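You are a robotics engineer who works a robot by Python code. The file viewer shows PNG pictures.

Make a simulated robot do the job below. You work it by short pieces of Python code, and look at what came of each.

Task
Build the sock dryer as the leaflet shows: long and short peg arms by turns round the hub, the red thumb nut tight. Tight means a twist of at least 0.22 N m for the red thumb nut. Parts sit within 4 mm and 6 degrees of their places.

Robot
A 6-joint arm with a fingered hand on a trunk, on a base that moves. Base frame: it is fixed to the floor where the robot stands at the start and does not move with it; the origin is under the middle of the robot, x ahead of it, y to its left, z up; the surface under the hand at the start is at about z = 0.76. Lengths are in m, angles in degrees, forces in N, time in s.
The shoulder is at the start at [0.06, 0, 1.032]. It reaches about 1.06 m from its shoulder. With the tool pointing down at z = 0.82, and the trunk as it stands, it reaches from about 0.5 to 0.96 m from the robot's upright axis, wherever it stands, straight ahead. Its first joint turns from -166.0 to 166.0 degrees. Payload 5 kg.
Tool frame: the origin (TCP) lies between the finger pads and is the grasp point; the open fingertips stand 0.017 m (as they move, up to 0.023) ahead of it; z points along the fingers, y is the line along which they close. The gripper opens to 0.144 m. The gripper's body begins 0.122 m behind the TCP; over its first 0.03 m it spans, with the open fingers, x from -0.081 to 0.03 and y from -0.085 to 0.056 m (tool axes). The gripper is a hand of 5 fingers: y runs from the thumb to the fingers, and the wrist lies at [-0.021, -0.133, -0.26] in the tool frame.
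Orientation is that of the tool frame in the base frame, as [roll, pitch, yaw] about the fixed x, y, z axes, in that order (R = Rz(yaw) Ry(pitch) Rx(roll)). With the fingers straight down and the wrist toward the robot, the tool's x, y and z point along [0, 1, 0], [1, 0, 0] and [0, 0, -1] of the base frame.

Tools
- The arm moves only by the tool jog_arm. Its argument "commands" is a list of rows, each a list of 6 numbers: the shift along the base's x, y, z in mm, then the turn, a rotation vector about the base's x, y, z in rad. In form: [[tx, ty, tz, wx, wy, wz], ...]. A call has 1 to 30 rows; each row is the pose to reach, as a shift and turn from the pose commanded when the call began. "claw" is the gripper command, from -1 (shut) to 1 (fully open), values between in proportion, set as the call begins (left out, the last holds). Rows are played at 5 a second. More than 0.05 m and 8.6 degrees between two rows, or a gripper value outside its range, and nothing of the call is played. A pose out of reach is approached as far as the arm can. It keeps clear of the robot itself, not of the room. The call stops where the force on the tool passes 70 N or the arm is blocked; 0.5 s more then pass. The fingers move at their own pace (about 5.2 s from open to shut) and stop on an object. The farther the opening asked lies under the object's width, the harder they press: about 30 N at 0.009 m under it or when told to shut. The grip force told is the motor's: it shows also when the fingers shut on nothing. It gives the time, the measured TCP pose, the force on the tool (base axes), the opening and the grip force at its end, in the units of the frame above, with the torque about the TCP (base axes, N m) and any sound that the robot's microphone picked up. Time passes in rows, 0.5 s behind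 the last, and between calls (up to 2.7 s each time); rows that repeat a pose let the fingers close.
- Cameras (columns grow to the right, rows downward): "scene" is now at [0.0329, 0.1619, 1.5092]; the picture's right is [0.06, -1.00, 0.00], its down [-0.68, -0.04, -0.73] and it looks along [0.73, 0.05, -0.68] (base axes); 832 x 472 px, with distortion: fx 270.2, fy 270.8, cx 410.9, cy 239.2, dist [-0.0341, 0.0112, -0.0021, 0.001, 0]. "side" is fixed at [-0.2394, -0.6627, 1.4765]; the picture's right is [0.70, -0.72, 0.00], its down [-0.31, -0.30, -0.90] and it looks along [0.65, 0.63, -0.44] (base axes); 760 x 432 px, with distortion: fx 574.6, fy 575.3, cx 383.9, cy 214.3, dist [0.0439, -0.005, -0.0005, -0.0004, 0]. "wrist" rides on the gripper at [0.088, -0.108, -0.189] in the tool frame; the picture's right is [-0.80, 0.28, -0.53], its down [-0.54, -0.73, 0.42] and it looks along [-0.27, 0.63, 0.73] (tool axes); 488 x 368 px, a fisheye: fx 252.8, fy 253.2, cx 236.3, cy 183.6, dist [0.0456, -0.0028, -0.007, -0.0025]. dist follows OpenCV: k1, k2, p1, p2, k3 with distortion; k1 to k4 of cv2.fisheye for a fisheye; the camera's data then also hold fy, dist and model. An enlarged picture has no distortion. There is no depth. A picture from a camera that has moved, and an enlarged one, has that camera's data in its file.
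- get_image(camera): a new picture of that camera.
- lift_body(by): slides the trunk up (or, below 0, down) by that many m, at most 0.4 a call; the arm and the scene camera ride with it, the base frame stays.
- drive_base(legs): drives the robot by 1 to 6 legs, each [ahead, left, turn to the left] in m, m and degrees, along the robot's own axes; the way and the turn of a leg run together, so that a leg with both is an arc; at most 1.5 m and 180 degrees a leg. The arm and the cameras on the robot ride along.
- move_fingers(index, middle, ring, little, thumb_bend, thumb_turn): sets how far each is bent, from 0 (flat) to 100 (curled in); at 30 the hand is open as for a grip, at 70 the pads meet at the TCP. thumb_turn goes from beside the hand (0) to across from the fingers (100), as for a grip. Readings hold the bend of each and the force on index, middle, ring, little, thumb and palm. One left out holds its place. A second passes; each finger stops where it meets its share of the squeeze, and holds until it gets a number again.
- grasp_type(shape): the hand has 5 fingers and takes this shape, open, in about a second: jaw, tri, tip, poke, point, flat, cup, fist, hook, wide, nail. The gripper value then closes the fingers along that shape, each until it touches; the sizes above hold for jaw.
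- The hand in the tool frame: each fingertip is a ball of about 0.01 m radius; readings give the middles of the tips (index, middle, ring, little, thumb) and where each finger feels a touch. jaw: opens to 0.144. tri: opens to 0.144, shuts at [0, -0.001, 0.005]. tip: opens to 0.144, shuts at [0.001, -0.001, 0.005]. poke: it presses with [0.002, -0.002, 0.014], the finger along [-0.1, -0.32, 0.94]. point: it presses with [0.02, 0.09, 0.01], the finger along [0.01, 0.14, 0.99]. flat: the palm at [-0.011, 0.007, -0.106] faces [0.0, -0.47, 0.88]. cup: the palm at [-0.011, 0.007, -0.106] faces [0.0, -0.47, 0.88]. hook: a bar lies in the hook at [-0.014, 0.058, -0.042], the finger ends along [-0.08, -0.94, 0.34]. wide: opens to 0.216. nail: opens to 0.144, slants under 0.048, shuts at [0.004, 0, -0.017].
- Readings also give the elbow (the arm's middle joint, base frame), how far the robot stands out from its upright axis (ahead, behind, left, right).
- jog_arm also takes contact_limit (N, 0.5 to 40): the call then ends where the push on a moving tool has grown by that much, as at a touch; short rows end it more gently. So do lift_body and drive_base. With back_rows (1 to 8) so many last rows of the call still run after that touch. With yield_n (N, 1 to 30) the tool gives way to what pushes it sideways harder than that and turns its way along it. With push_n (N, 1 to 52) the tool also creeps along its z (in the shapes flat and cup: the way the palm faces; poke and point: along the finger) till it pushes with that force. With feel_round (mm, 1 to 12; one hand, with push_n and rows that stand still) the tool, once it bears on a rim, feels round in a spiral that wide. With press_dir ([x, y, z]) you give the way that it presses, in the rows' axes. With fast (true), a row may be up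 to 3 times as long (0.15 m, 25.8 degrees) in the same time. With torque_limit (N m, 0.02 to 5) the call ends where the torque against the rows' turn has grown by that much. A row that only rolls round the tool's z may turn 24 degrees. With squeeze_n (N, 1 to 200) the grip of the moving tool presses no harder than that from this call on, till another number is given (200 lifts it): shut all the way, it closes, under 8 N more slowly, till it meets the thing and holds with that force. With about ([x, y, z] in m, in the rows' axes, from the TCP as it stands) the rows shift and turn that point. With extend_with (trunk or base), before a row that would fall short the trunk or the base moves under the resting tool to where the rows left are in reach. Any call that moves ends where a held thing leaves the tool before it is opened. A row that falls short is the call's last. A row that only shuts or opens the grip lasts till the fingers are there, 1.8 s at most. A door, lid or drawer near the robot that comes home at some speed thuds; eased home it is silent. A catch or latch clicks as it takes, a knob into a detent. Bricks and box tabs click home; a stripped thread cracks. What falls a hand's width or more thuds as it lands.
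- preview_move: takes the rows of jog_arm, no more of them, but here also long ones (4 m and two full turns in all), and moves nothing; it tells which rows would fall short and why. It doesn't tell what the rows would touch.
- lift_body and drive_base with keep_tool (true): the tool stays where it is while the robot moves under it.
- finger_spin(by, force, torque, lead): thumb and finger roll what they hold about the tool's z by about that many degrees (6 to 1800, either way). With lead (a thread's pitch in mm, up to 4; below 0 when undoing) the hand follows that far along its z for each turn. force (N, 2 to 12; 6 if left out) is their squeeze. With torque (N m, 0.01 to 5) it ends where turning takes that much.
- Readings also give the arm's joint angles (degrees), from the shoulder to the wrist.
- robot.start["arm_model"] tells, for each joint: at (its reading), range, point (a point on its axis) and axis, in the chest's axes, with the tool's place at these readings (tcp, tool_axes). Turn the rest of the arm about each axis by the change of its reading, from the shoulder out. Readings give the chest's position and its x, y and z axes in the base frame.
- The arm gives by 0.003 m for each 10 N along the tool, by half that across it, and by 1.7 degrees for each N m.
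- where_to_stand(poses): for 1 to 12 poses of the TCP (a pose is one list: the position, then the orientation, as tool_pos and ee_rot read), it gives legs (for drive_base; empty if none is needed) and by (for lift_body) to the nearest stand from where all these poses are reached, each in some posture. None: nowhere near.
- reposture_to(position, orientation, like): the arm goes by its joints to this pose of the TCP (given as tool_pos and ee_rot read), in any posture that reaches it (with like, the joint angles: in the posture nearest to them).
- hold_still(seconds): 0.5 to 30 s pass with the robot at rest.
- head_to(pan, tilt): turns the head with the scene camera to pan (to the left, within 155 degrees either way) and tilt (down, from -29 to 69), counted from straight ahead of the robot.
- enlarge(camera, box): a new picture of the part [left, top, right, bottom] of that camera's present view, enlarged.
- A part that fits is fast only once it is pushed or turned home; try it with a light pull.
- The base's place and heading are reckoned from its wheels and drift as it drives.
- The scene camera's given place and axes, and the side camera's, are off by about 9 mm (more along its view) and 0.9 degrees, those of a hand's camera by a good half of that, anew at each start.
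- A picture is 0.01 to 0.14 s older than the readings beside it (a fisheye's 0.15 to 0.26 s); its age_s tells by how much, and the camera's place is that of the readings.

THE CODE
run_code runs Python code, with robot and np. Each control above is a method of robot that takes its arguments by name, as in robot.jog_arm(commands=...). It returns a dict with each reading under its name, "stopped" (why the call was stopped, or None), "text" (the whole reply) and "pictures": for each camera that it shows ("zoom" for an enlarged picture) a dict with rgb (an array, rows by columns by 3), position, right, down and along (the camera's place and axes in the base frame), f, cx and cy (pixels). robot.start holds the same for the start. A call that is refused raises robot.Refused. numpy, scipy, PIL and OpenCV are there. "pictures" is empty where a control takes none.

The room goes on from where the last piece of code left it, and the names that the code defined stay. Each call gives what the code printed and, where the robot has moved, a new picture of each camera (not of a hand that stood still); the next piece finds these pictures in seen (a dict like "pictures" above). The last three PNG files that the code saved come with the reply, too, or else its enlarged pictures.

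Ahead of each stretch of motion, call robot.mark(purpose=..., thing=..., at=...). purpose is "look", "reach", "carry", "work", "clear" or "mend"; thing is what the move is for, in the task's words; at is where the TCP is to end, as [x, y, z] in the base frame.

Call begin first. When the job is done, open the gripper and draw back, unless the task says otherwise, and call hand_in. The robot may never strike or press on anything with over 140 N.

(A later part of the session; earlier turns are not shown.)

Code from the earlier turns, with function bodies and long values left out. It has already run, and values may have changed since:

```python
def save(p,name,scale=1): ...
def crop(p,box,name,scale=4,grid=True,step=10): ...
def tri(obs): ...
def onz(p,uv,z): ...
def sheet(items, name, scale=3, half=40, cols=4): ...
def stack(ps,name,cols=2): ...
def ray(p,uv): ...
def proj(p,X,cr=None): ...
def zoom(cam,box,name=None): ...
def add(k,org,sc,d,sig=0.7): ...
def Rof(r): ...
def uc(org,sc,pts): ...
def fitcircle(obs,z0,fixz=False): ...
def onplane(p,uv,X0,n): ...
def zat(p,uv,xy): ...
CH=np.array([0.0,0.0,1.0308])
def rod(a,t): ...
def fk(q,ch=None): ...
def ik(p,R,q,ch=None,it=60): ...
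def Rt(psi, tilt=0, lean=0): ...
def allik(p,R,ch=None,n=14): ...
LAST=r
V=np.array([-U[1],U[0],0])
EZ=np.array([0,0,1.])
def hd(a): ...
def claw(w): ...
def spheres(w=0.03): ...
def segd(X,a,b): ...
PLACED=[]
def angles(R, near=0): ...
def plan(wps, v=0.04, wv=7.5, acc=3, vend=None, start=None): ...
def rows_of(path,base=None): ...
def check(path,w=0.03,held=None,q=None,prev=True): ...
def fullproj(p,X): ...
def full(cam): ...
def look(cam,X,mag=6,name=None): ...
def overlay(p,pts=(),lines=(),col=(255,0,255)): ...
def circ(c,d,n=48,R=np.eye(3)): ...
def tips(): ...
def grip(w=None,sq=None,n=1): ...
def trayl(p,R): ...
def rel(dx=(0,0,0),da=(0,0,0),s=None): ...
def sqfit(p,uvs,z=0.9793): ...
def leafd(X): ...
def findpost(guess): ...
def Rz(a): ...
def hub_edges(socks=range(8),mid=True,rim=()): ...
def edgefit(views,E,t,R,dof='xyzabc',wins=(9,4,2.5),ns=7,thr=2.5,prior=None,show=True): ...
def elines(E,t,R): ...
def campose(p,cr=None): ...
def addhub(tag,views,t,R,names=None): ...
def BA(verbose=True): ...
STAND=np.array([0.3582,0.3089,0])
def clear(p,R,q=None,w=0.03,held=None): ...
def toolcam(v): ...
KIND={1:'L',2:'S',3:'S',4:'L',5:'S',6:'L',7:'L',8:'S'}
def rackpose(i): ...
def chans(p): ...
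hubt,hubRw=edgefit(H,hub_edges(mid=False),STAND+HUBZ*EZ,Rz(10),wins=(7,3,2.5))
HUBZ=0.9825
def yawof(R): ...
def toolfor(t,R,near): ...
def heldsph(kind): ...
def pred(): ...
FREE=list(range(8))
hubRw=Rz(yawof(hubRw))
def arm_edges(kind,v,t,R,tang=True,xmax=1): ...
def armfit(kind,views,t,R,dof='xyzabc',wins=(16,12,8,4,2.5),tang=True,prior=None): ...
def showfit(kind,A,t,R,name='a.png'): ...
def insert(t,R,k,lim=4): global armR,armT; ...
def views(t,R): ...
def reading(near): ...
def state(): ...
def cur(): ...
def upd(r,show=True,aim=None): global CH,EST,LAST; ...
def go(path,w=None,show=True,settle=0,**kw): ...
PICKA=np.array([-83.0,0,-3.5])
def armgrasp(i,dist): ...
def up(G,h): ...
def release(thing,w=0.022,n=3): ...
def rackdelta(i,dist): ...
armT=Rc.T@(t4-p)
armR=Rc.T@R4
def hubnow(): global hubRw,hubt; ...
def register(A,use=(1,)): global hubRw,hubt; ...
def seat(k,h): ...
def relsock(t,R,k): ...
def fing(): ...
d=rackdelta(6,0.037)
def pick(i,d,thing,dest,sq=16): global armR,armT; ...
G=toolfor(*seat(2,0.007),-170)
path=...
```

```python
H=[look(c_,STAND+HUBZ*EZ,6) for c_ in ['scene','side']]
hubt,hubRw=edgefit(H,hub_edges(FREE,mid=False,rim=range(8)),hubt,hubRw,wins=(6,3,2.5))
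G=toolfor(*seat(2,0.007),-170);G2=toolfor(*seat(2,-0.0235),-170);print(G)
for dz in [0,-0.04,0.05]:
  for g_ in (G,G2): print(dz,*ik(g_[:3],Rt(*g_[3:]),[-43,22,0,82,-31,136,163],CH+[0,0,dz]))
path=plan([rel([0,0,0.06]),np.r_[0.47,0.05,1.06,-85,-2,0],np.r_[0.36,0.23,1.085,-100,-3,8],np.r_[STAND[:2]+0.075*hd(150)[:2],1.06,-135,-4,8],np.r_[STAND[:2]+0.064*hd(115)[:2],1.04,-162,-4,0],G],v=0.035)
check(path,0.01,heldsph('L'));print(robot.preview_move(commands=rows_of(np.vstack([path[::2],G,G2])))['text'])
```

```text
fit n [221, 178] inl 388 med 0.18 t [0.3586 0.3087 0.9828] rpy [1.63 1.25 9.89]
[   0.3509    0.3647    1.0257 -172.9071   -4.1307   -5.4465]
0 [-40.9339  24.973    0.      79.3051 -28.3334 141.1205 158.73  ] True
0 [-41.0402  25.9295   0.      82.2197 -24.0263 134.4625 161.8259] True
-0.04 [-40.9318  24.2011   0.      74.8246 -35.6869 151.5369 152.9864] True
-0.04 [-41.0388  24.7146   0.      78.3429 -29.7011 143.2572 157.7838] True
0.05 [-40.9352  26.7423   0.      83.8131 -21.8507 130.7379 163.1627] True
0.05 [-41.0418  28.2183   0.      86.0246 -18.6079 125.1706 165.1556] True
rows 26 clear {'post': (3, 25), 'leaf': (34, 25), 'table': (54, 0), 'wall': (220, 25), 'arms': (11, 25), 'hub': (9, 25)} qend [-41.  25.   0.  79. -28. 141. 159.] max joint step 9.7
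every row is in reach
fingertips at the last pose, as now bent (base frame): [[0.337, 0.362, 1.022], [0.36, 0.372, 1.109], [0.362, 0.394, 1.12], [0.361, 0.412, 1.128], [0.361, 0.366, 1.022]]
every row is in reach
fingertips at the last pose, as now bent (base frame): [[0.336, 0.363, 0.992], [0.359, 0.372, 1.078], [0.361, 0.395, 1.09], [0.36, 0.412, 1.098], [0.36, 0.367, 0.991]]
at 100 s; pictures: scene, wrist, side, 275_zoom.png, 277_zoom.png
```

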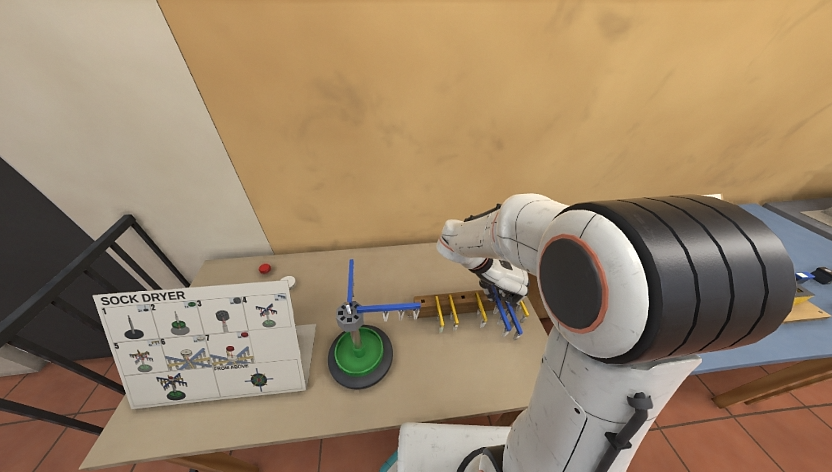

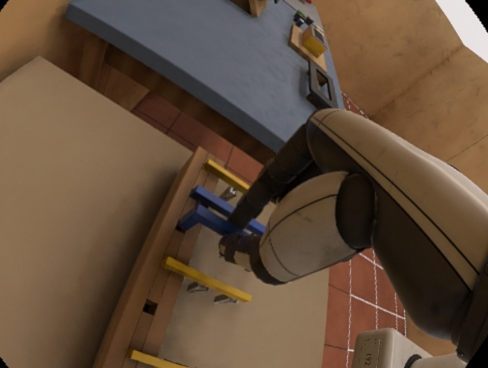

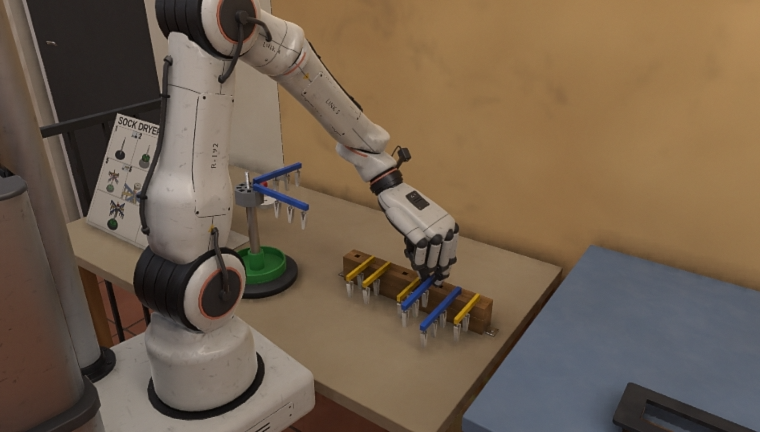

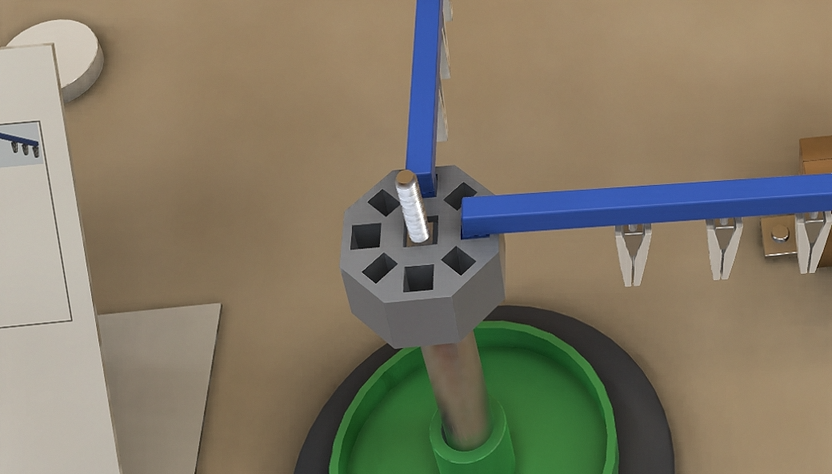

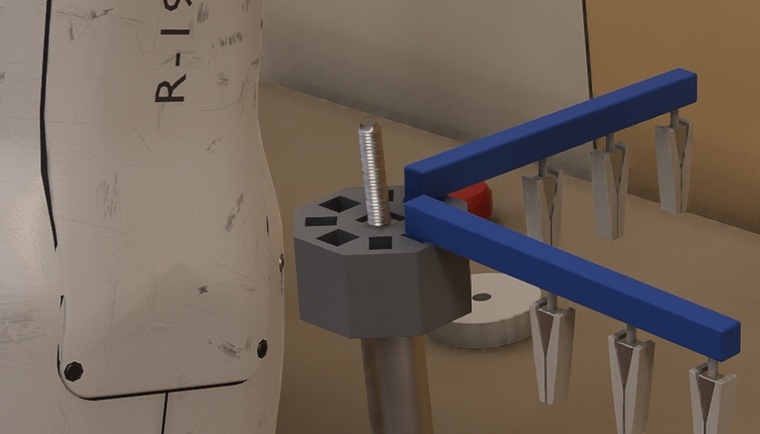

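```python
r=go(path,settle=2);fing()
t,R=pred();A=views(t,R)
register(A,(0,1))
t6,R6=armfit('L',A,t,R);relsock(t6,R6,2)
showfit('L',A,t6,R6)
```

```text
t 106.4 stop None read [   0.3494    0.3648    1.0262 -173.1      -3.8      -5.4   ] F [0.27, 0.25, -0.51] T [-0.02, 0.0, -0.02] w 0.0086 ff [14.2, 0.1, 0.1, 0.0, 14.1, 0.1] q [-41.0, 24.3, 0.0, 80.0, -28.3, 140.9, 158.9]
  tips [0.0016, 0.0136, 0.0055] [0.0008, -0.013, 0.0028] mid [-0.0113, -0.0031, -0.0822] bend [68.0, 100.0, 100.0, 100.0, 68.0, 100.0] gf 16.1
 fit n [183] inl 179 med 0.33 t [0.3577 0.3111 0.9834] rpy [1.36 1.07 9.89]
 fit n [195, 170] inl 352 med 0.22 t [0.3584 0.3086 0.9829] rpy [1.62 1.29 9.88]
 wrist shift [ 0.9 -2.5 -0.2]
 fit n [108, 59, 39] inl 149 med 0.45 t [0.3557 0.319  1.0253] rpy [  3.16  -2.03 100.16]
 tang end vs socket mm [-3.39  3.02  6.64] rpy [ 1.87 -0.41  0.33]
at 106 s; pictures: scene, wrist, side, a.png
```

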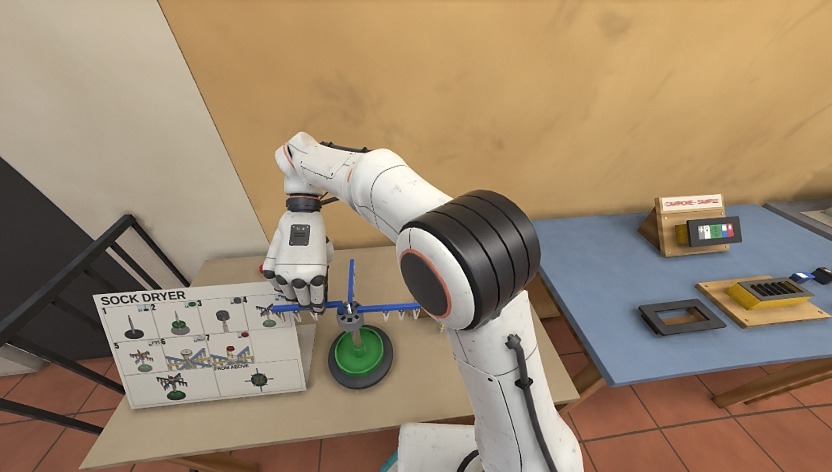

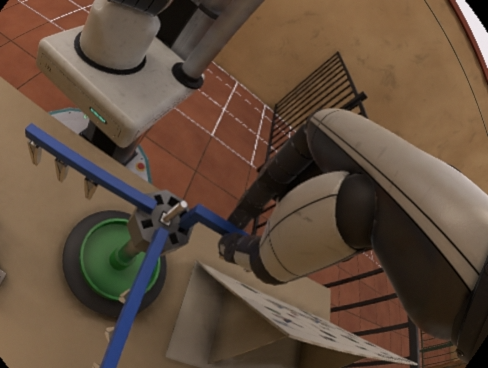

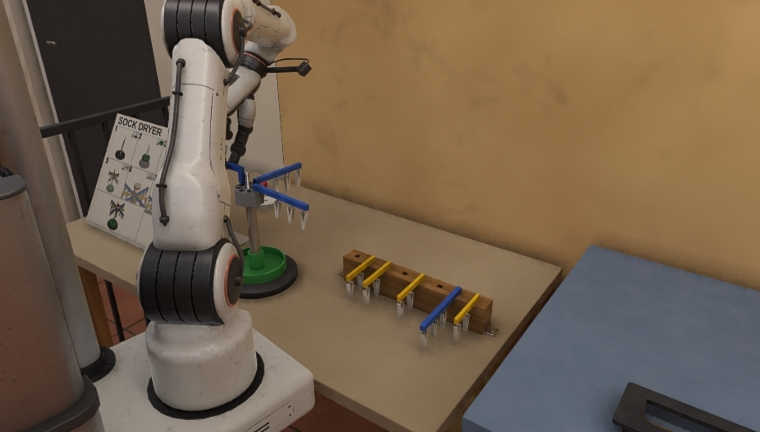

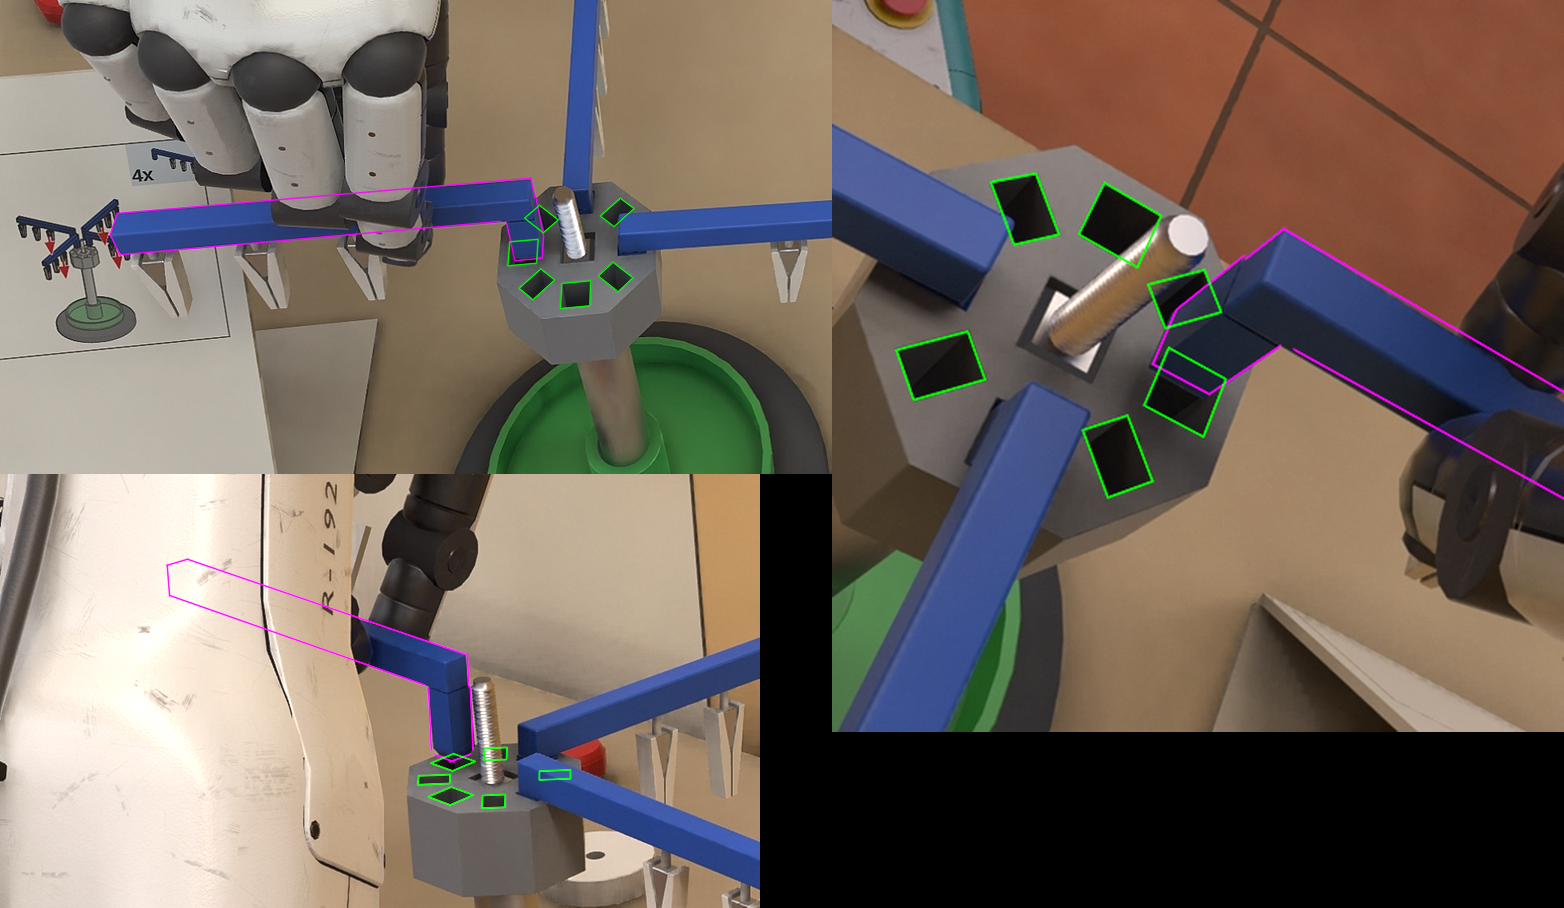

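```python
def putin(kind,k,use=(0,1)):
    global A,t6,R6
    r=insert(t6,R6,k)
    t,R=pred();A=views(t,R)
    if not r['stopped']: FREE.remove(k%8)
    register(A,use);t6,R6=armfit(kind,[A[i] for i in use]+[A[2]],t,R,tang=False,wins=(8,4,2.5));e=relsock(t6,R6,k)
    showfit(kind,A,t6,R6);return r,e
r,e=putin('L',2)
```

```text
tang end vs socket mm [-3.39  3.02  6.64] rpy [ 1.87 -0.41  0.33]
t 109.2 stop None read [   0.35      0.3685    0.9955 -173.2      -3.6      -4.    ] F [-0.4, 0.2, 0.5] T [-0.02, 0.02, -0.01] w 0.0086 ff [14.2, 0.0, 0.0, 0.0, 14.2, 0.1] q [-41.7, 24.9, 0.0, 82.9, -23.2, 132.2, 164.2]
 fit n [173] inl 168 med 0.34 t [0.3599 0.3108 0.9816] rpy [1.54 1.17 9.94]
 fit n [188, 141] inl 318 med 0.22 t [0.3585 0.3086 0.9829] rpy [1.59 1.3  9.85]
 wrist shift [-1.4 -2.2  1.4]
 fit n [87, 35, 24] inl 125 med 0.34 t [0.3554 0.3237 0.9962] rpy [ 2.45 -1.21 99.51]
 tang end vs socket mm [  0.06   1.43 -22.66] rpy [ 1.14  0.38 -0.31]
at 109 s; pictures: scene, wrist, side, a.png
```

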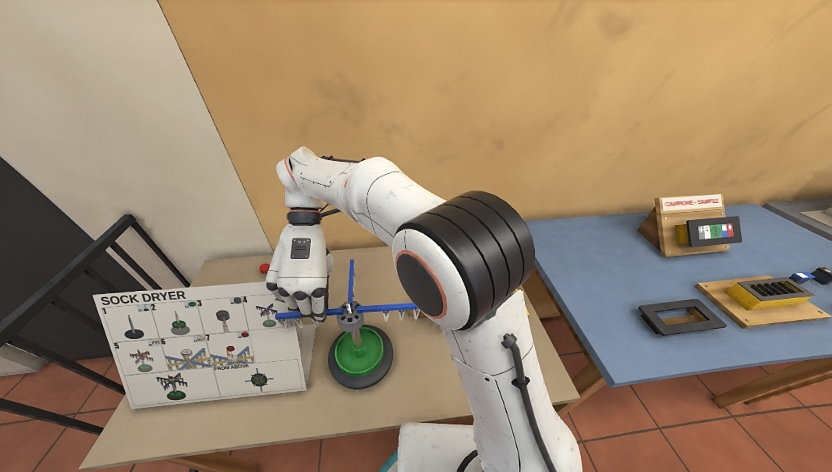

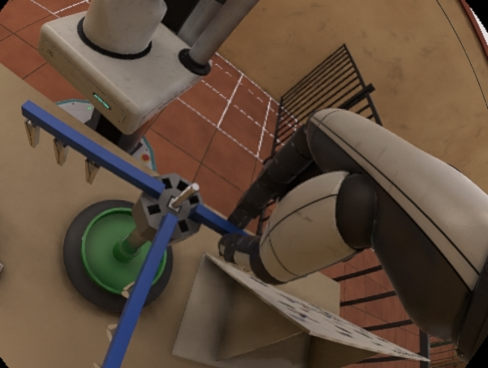

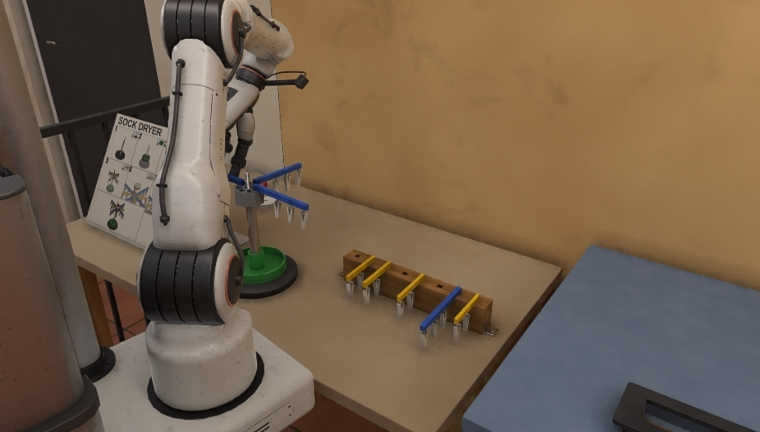

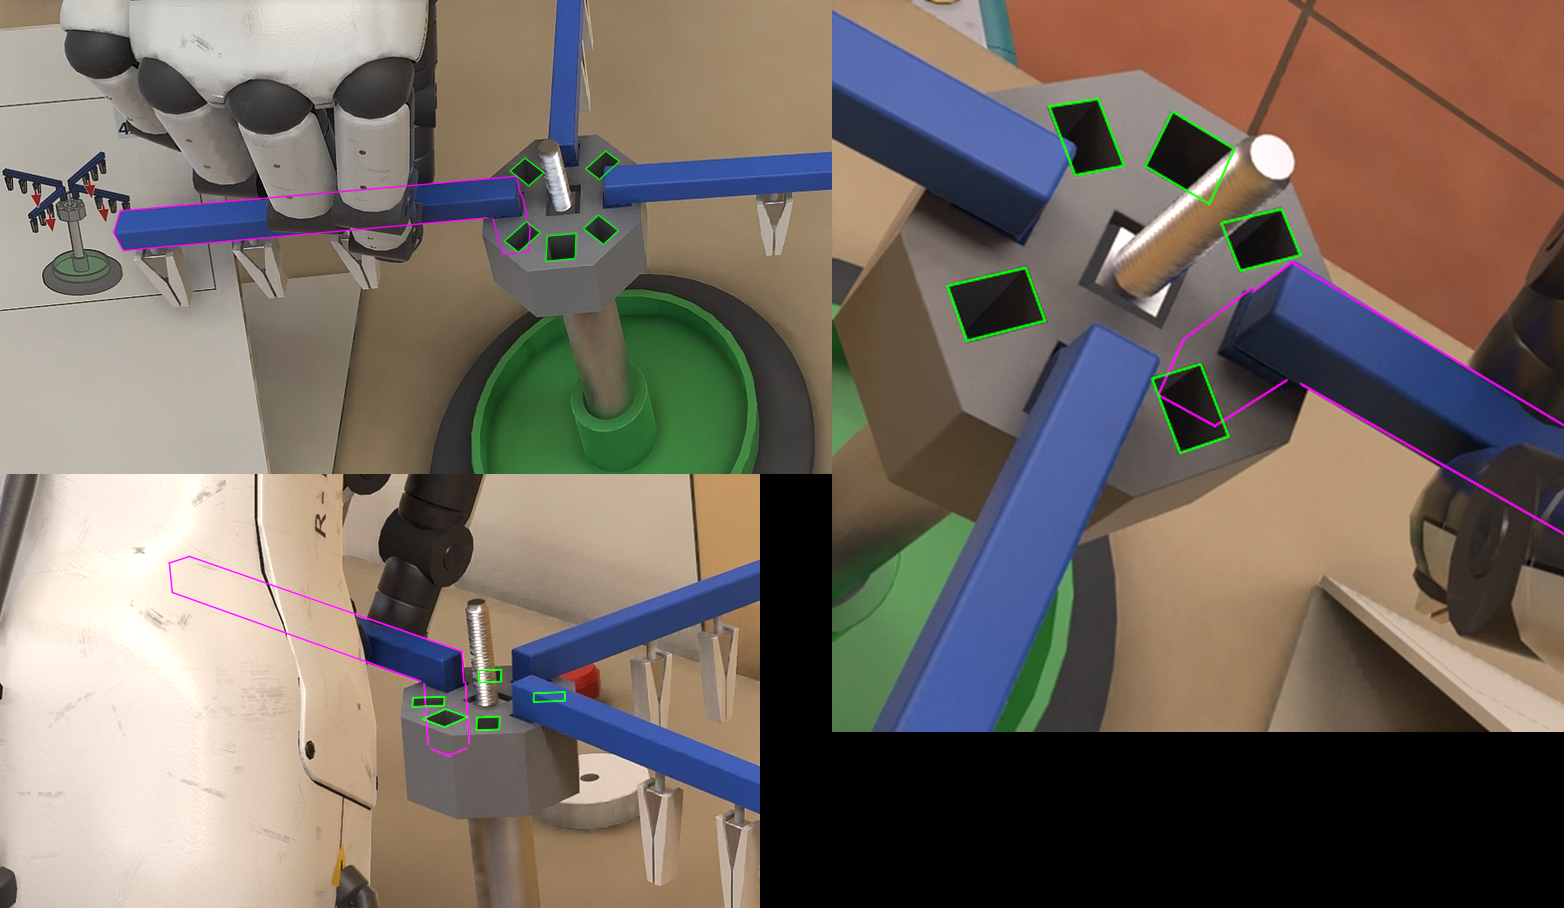

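```python
PLACED.append((99.5,0.16))
G=armgrasp(7,0.037)
def okpath(path,w=0.03,held=None,skip=0,lim=None):
    q=np.array(LAST['joint angles'],float);m={};jump=0;good=True
    for i,s in enumerate(path):
        q2,ok=ik(s[:3],Rt(*s[3:]),q);jump=max(jump,np.abs(q2-q).max());q=q2;good&=ok
        if i>=skip:
            for k,d in clear(s[:3],Rt(*s[3:]),q,w,held).items():
                if k not in m or d<m[k][0]/1000: m[k]=(round(float(d*1000)),i)
    txt=robot.preview_move(commands=rows_of(path if len(path)<=30 else path[np.linspace(0,len(path)-1,30).astype(int)]))['text']
    print('rows',len(path),m,'jump',round(jump,1),q.round(),txt.split('\n')[0])
    assert good and txt.startswith('every') and jump<20 and min(v[0] for v in m.values())>=(lim if lim is not None else 8)
path=plan([rel(0.035*EZ,(0,0,3)),np.r_[0.35,0.30,1.07,-135,-2,8],np.r_[0.44,0.10,1.05,-95,0,0],up(G,0.08),up(G,0.025)])
okpath(path,0.036,skip=3)
release('long peg arm',w=0.036);fing()
robot.mark(purpose='reach',thing='long peg arm',at=G[:3].round(4).tolist())
r=go(path,w=0.022,settle=1);fing()
d=rackdelta(7,0.037)
```

```text
rows 23 {'post': (34, 5), 'leaf': (93, 3), 'table': (79, 22), 'wall': (226, 20), 'arms': (54, 10), 'hub': (60, 3)} jump 8.5 [ -4.  10.   0. 126. -70.  65. 104.] every row is in reach
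t 111.3 stop None read [   0.35      0.3684    0.9957 -173.1      -3.6      -3.9   ] F [-0.13, 0.25, 0.13] T [0.0, 0.02, -0.01] w 0.0365 ff [0.1, 0.0, 0.0, 0.0, 0.0, 0.1] q [-41.7, 24.8, 0.0, 82.9, -23.1, 132.2, 164.2]
  tips [-0.0002, 0.0296, 0.0065] [0.0004, -0.0291, 0.0039] mid [-0.0125, -0.0061, -0.0678] bend [59.0, 93.0, 95.0, 96.0, 60.0, 100.0] gf 0.1
t 116.6 stop None read [  0.5094  -0.1125   0.8583 -83.1     -0.3     -3.4   ] F [-0.1, 0.0, 0.7] T [-0.02, 0.04, -0.01] w 0.0225 ff [0.0, 0.1, 0.1, 0.1, 0.1, 0.0] q [-4.2, 9.3, 0.0, 125.8, -69.1, 65.7, 103.4]
  tips [0.0071, 0.0188, 0.0049] [0.0007, -0.0216, 0.0045] mid [-0.0188, -0.0052, -0.0656] bend [65.0, 93.0, 95.0, 96.0, 64.0, 100.0] gf 0.0
 fit n [22] inl 22 med 0.29 t [ 0.5527 -0.1066  0.8351] rpy [   0.      1.89 -170.44]
 seen-known [0.  1.2 0. ] toolcam-est [-2.5  1.3 -0.3] delta cam [  3.   -0.7 -24.9] delta est [  0.5  -0.6 -25.2]
at 117 s; pictures: scene, wrist, side, a.png
```

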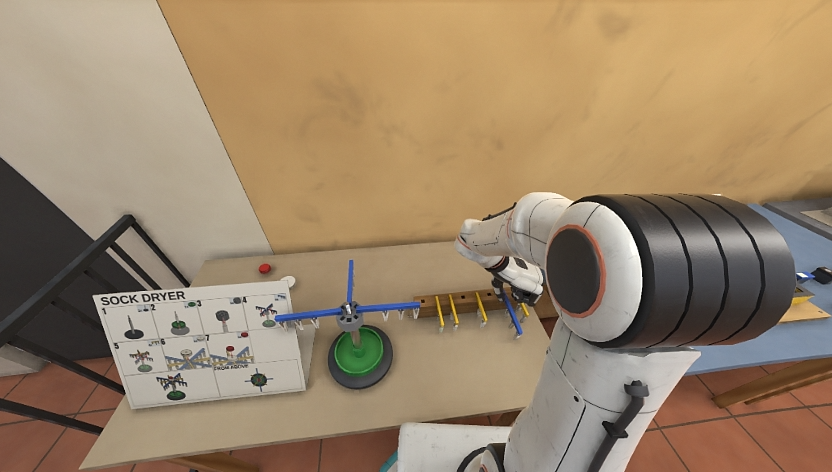

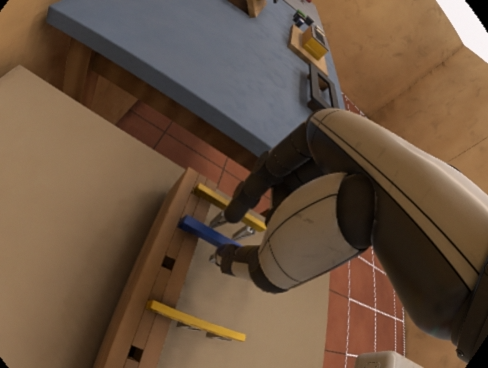

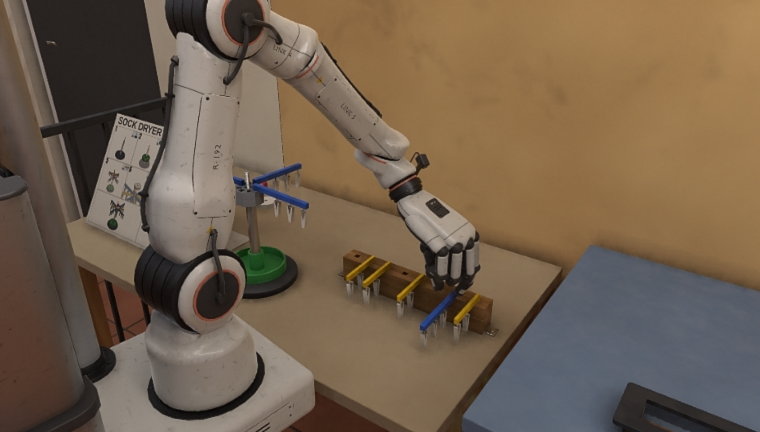

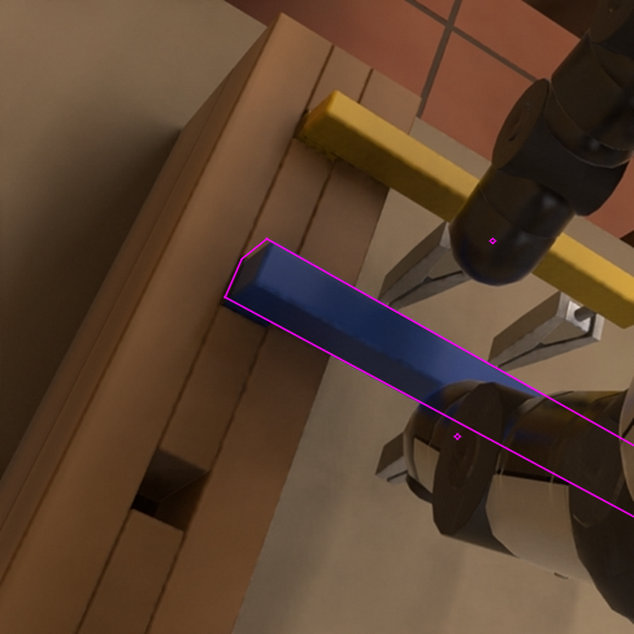

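```python
r=go(np.array([state()]*2),w=0.028);fing()
```

```text
t 117.4 stop None read [  0.5094  -0.1125   0.8582 -83.1     -0.3     -3.4   ] F [0.1, -0.28, 0.01] T [0.01, 0.01, -0.01] w 0.0331 ff [0.0, 0.1, 0.0, 0.1, 0.1, 0.0] q [-4.2, 9.4, 0.0, 125.8, -69.1, 65.7, 103.4]
  tips [0.0091, 0.0231, 0.0051] [0.0001, -0.0247, 0.0039] mid [-0.0203, -0.0047, -0.0659] bend [63.0, 93.0, 95.0, 96.0, 63.0, 100.0] gf 0.2
at 117 s; pictures: scene, wrist, side
```

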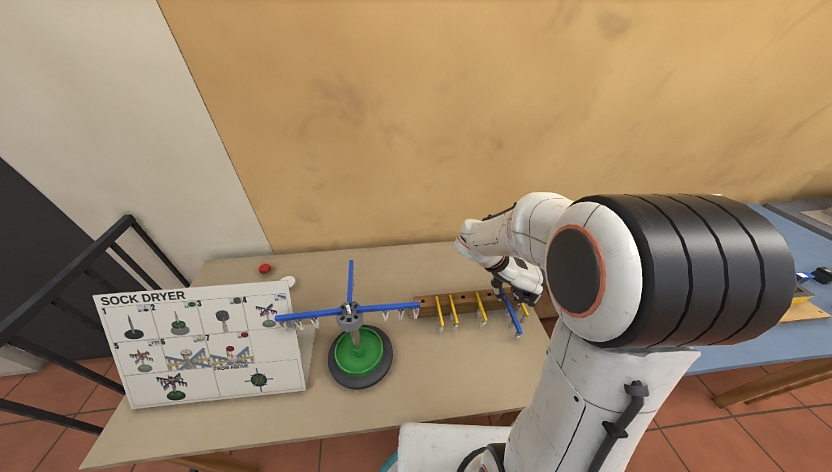

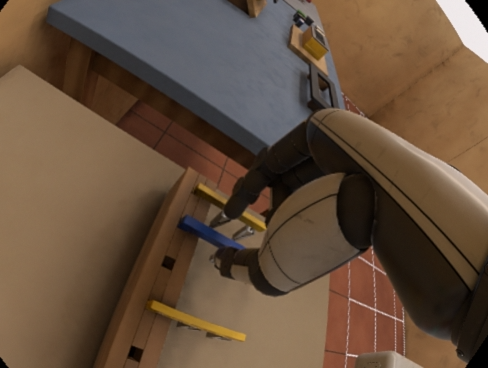

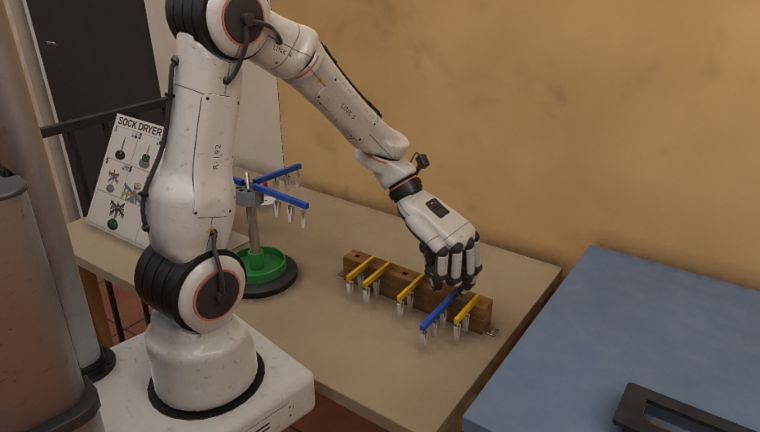

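```python
p,R=cur()
a=look('side',p+R@[0,0.04,-0.04],6);save(np.clip(a['rgb']*2.0,0,255).astype(np.uint8),'a.png',1.8)
a=look('wrist',p+R@[0,0.04,-0.04],3.5);save(np.clip(a['rgb']*2.5,0,255).astype(np.uint8),'b.png',1.8)
print(LAST['text'])
```

```text
t: 117.4
tool_pos: [0.5094, -0.1125, 0.8582]
ee_rot: [176.6, 0.3, 6.9]
force: [0.4, -0.4, 0.4]
mean force: [0.1, -0.28, 0.01]
ft_torque: [0.01, 0.01, -0.01]
grip_width: 0.0331
grip_force: 0.2
shape: tip
bend: [63.0, 93.0, 95.0, 96.0, 63.0, 100.0]
finger forces: [0.0, 0.1, 0.0, 0.1, 0.1, 0.0]
fingertips: [[0.0091, 0.0231, 0.0051], [-0.0203, -0.0047, -0.0659], [-0.0364, -0.0094, -0.0781], [-0.0517, -0.0122, -0.0881], [0.0001, -0.0247, 0.0039]]
joint angles: [-4.2, 9.4, 0.0, 125.8, -69.1, 65.7, 103.4]
elbow: [0.1541, 0.0059, 1.3743]
joints allow a turn about the tool's z of: [140.0, -60.0]
trunk travel left (down, up): [-0.441, 0.149]
robot x, y, heading: [0.0015, -0.0024, -0.0]
stands out: [0.599, 0.319, 0.319, 0.319]
chest position: [-0.0007, 0.0008, 1.0311]
chest axes: [[1.0, 0.0, -0.0007], [0.0, 1.0, -0.0004], [0.0007, 0.0004, 1.0]]
head pan, tilt: [3.6, 42.8]
at 117 s; pictures: a.png, b.png
```

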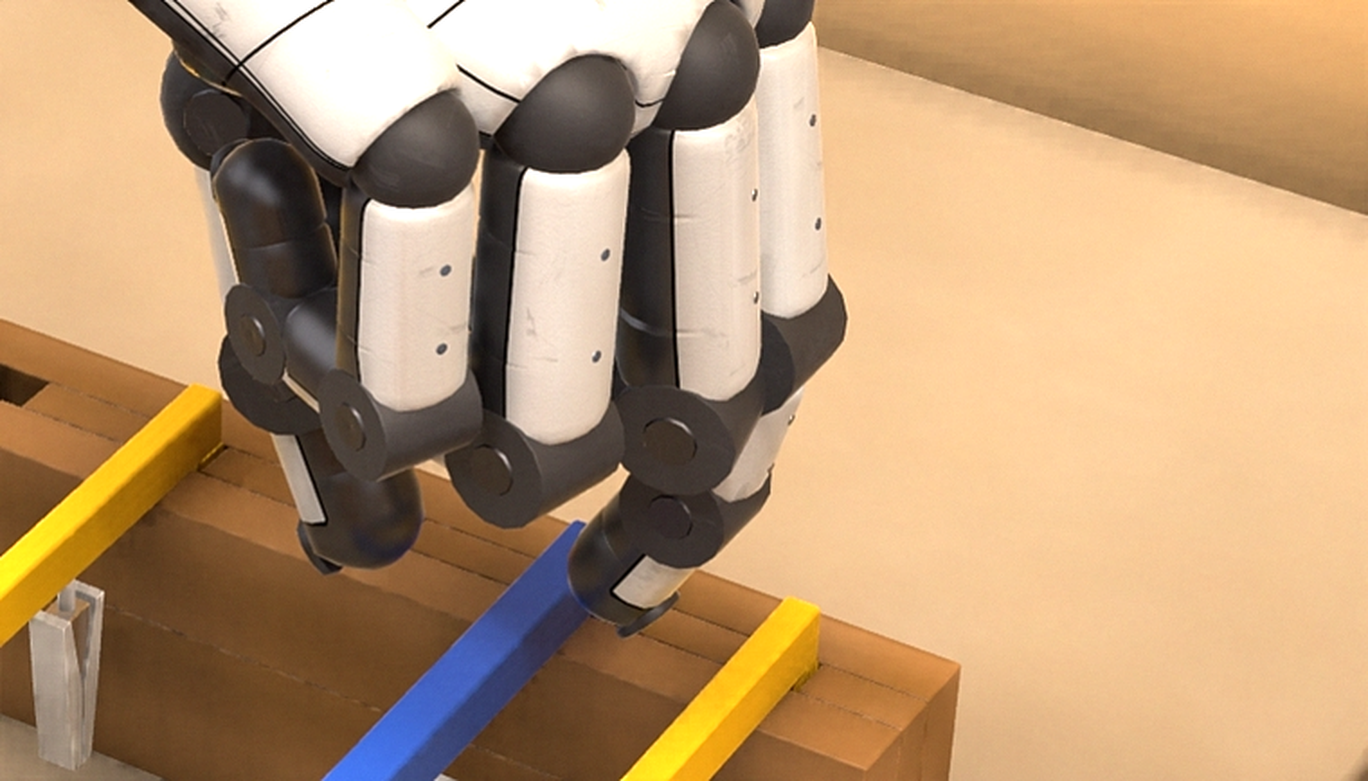

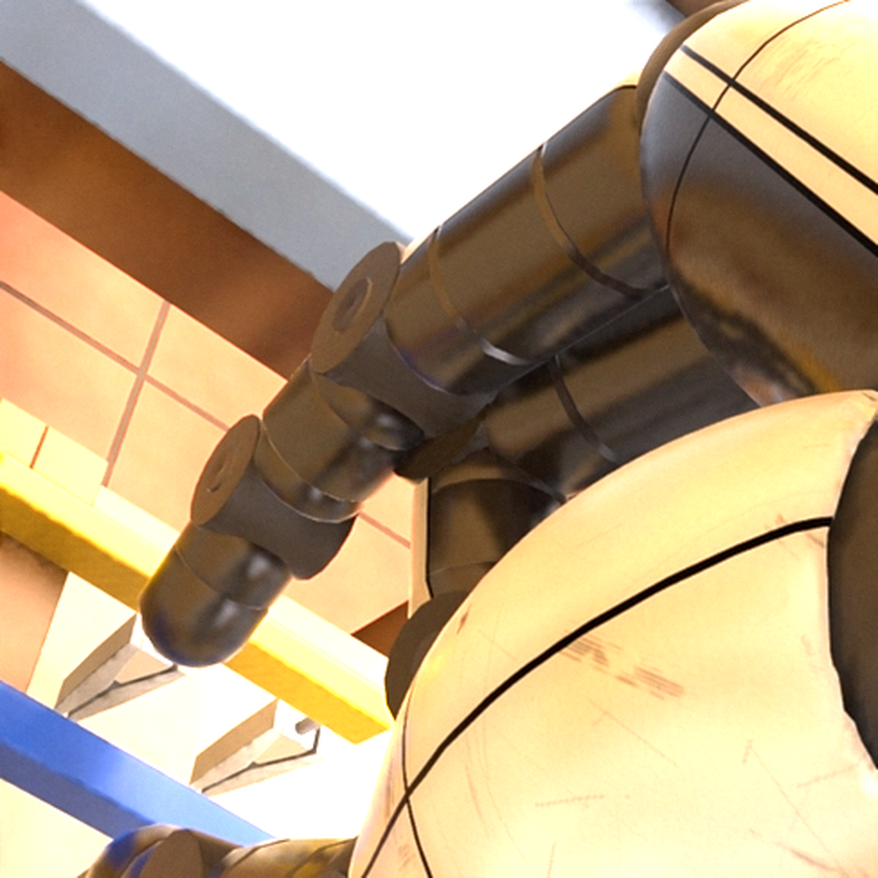

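```python
robot.mark(purpose='mend',thing='long peg arm',at=rel(0.008*V)[:3].round(4).tolist())
r=go(np.array([rel(0.003*V),rel(0.006*V),rel(0.008*V)]),w=0.042);fing()
```

```text
t 118.3 stop None read [  0.5093  -0.1072   0.8571 -83.1     -0.3     -3.3   ] F [-0.2, 0.3, -0.2] T [-0.02, 0.01, -0.02] w 0.0481 ff [0.1, 0.1, 0.1, 0.0, 0.0, 0.0] q [-5.2, 9.4, 0.0, 125.9, -69.0, 66.2, 104.0]
  tips [0.0097, 0.0308, 0.0051] [-0.0001, -0.0322, 0.004] mid [-0.02, -0.0039, -0.0674] bend [58.0, 93.0, 95.0, 96.0, 59.0, 100.0] gf 0.1
at 118 s; pictures: scene, wrist, side
```

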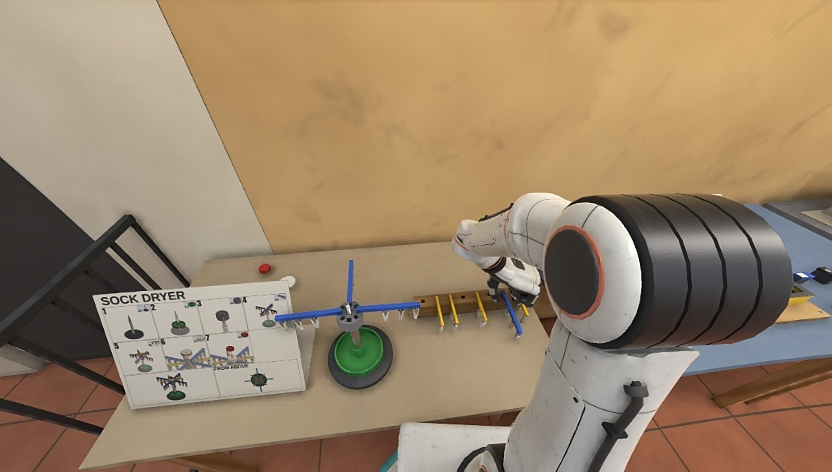

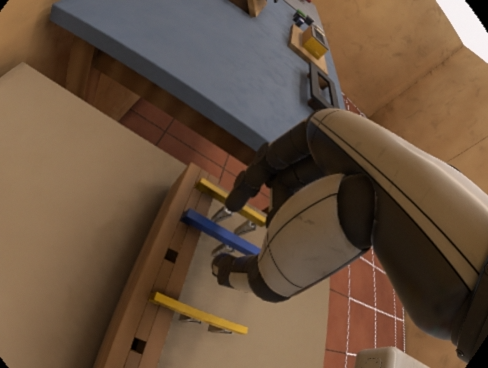

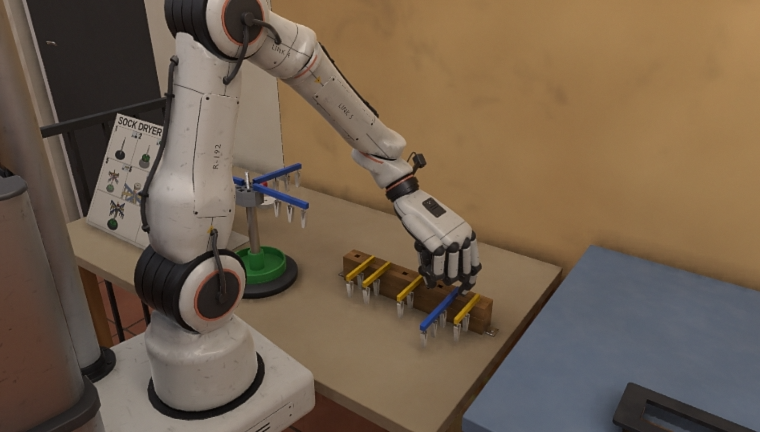

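```python
r=upd(robot.move_fingers(middle=100,ring=100,little=100));fing();print(r['shape'])
```

```text
t 121.8 stop None read [  0.5092  -0.1074   0.8573 -83.1     -0.5     -3.4   ] F [-0.08, -0.12, 0.04] T [0.01, -0.02, 0.02] w 0.0481 ff [0.0, 0.0, 0.0, 0.0, 0.0, 0.0] q [-5.2, 9.3, 0.0, 125.9, -68.9, 66.2, 103.9]
  tips [0.0018, 0.0305, 0.0048] [-0.0001, -0.0322, 0.004] mid [-0.0195, -0.0104, -0.0805] bend [58.0, 99.0, 100.0, 100.0, 58.0, 100.0] gf 0.0
fingers
at 122 s; pictures: scene, wrist, side
```

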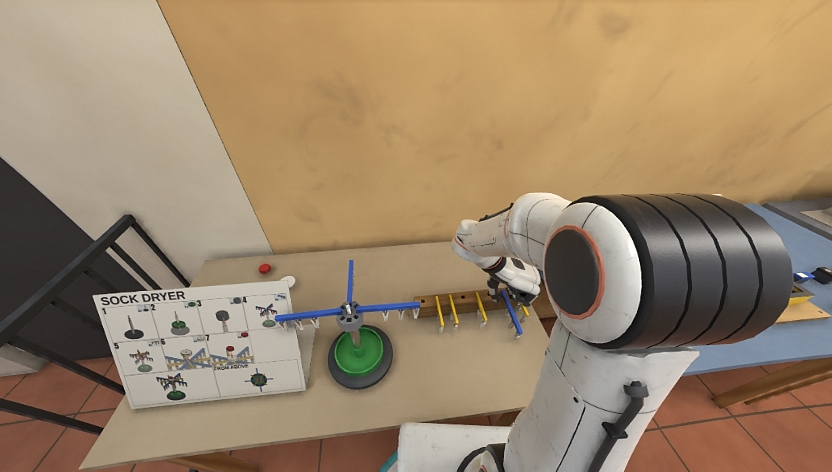

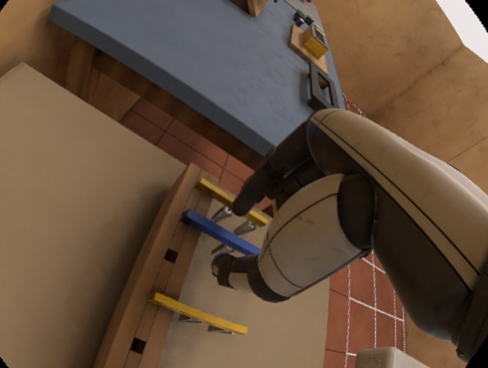

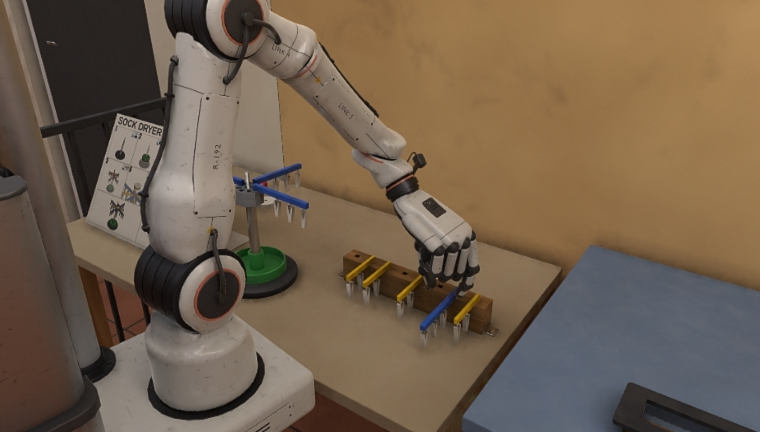

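```python
G=armgrasp(7,0.037)
robot.mark(purpose='reach',thing='long peg arm',at=G[:3].round(4).tolist())
s=state()
r=go(np.array([s+(up(G,0.021)-s)*f for f in (0.3,0.7,1)]),w=0.024);fing();print(r['shape'])
d=rackdelta(7,0.037)
```

```text
t 122.9 stop None read [  0.5108  -0.1149   0.8536 -83.1      0.1     -3.4   ] F [-0.8, -0.6, 0.2] T [0.01, -0.02, 0.01] w 0.0234 ff [0.0, 0.0, 0.0, 0.0, 0.0, 0.1] q [-4.0, 9.7, 0.0, 126.2, -69.4, 64.6, 104.8]
  tips [0.0012, 0.0152, 0.0056] [-0.0003, -0.0186, 0.0029] mid [-0.0119, -0.0048, -0.0691] bend [67.0, 94.0, 96.0, 97.0, 63.0, 100.0] gf 0.0
tip
 fit n [23] inl 23 med 0.39 t [ 0.5527 -0.107   0.8351] rpy [   0.      1.89 -170.44]
 seen-known [0.  0.7 0. ] toolcam-est [-0.5 -0.2 -2.6] delta cam [  0.5   1.  -18.4] delta est [  0.1   0.1 -21. ]
at 123 s; pictures: scene, wrist, side, a.png
```

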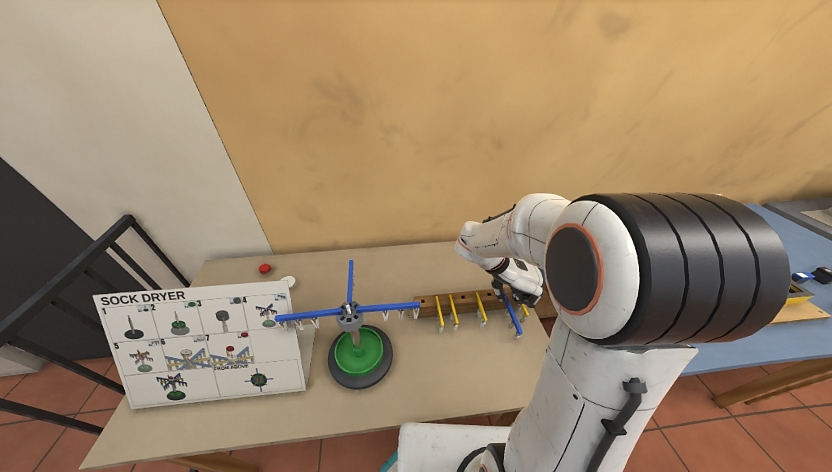

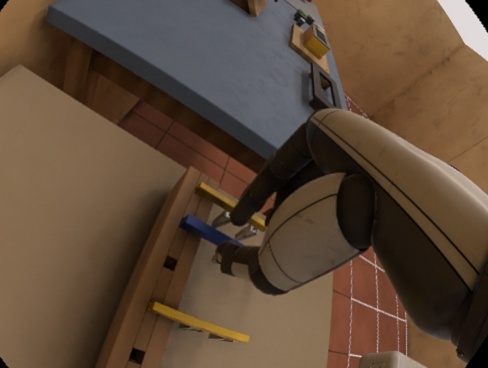

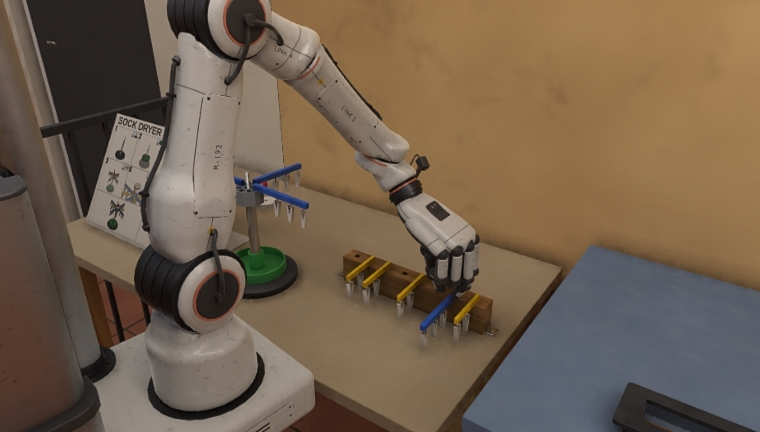

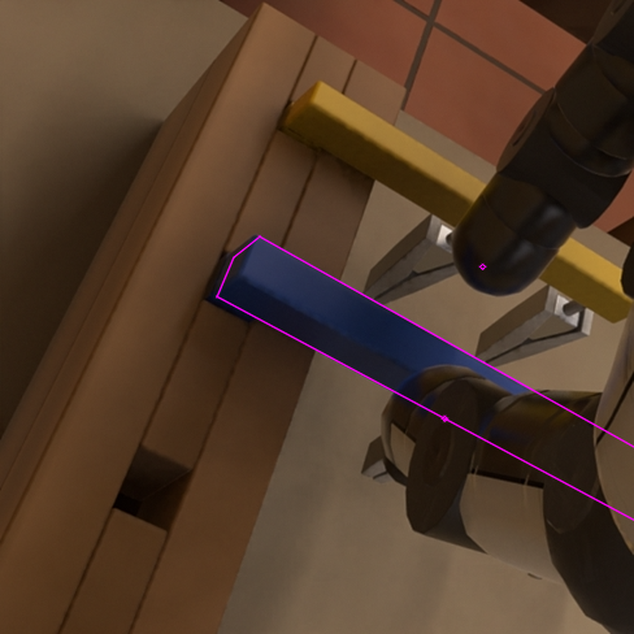

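```python
upd(robot.hold_still(seconds=0.5));fing()
d=rackdelta(7,0.037)
```

```text
t 123.4 stop None read [  0.5107  -0.1148   0.8537 -83.1      0.1     -3.4   ] F [-0.28, -0.28, 0.1] T [-0.02, 0.02, -0.03] w 0.0214 ff [0.0, 0.0, 0.1, 0.1, 0.0, 0.0] q [-4.1, 9.7, 0.0, 126.2, -69.5, 64.7, 104.8]
  tips [0.0012, 0.0211, 0.006] [-0.0001, -0.0232, 0.0038] mid [-0.013, -0.0052, -0.0668] bend [63.0, 93.0, 95.0, 96.0, 64.0, 100.0] gf 0.0
 fit n [23] inl 23 med 0.51 t [ 0.5527 -0.107   0.8351] rpy [   0.      1.89 -170.44]
 seen-known [0.  0.8 0. ] toolcam-est [-0.5 -0.  -2.6] delta cam [  0.6   1.  -18.5] delta est [  0.1   0.2 -21.1]
at 123 s; pictures: scene, wrist, side, a.png
```

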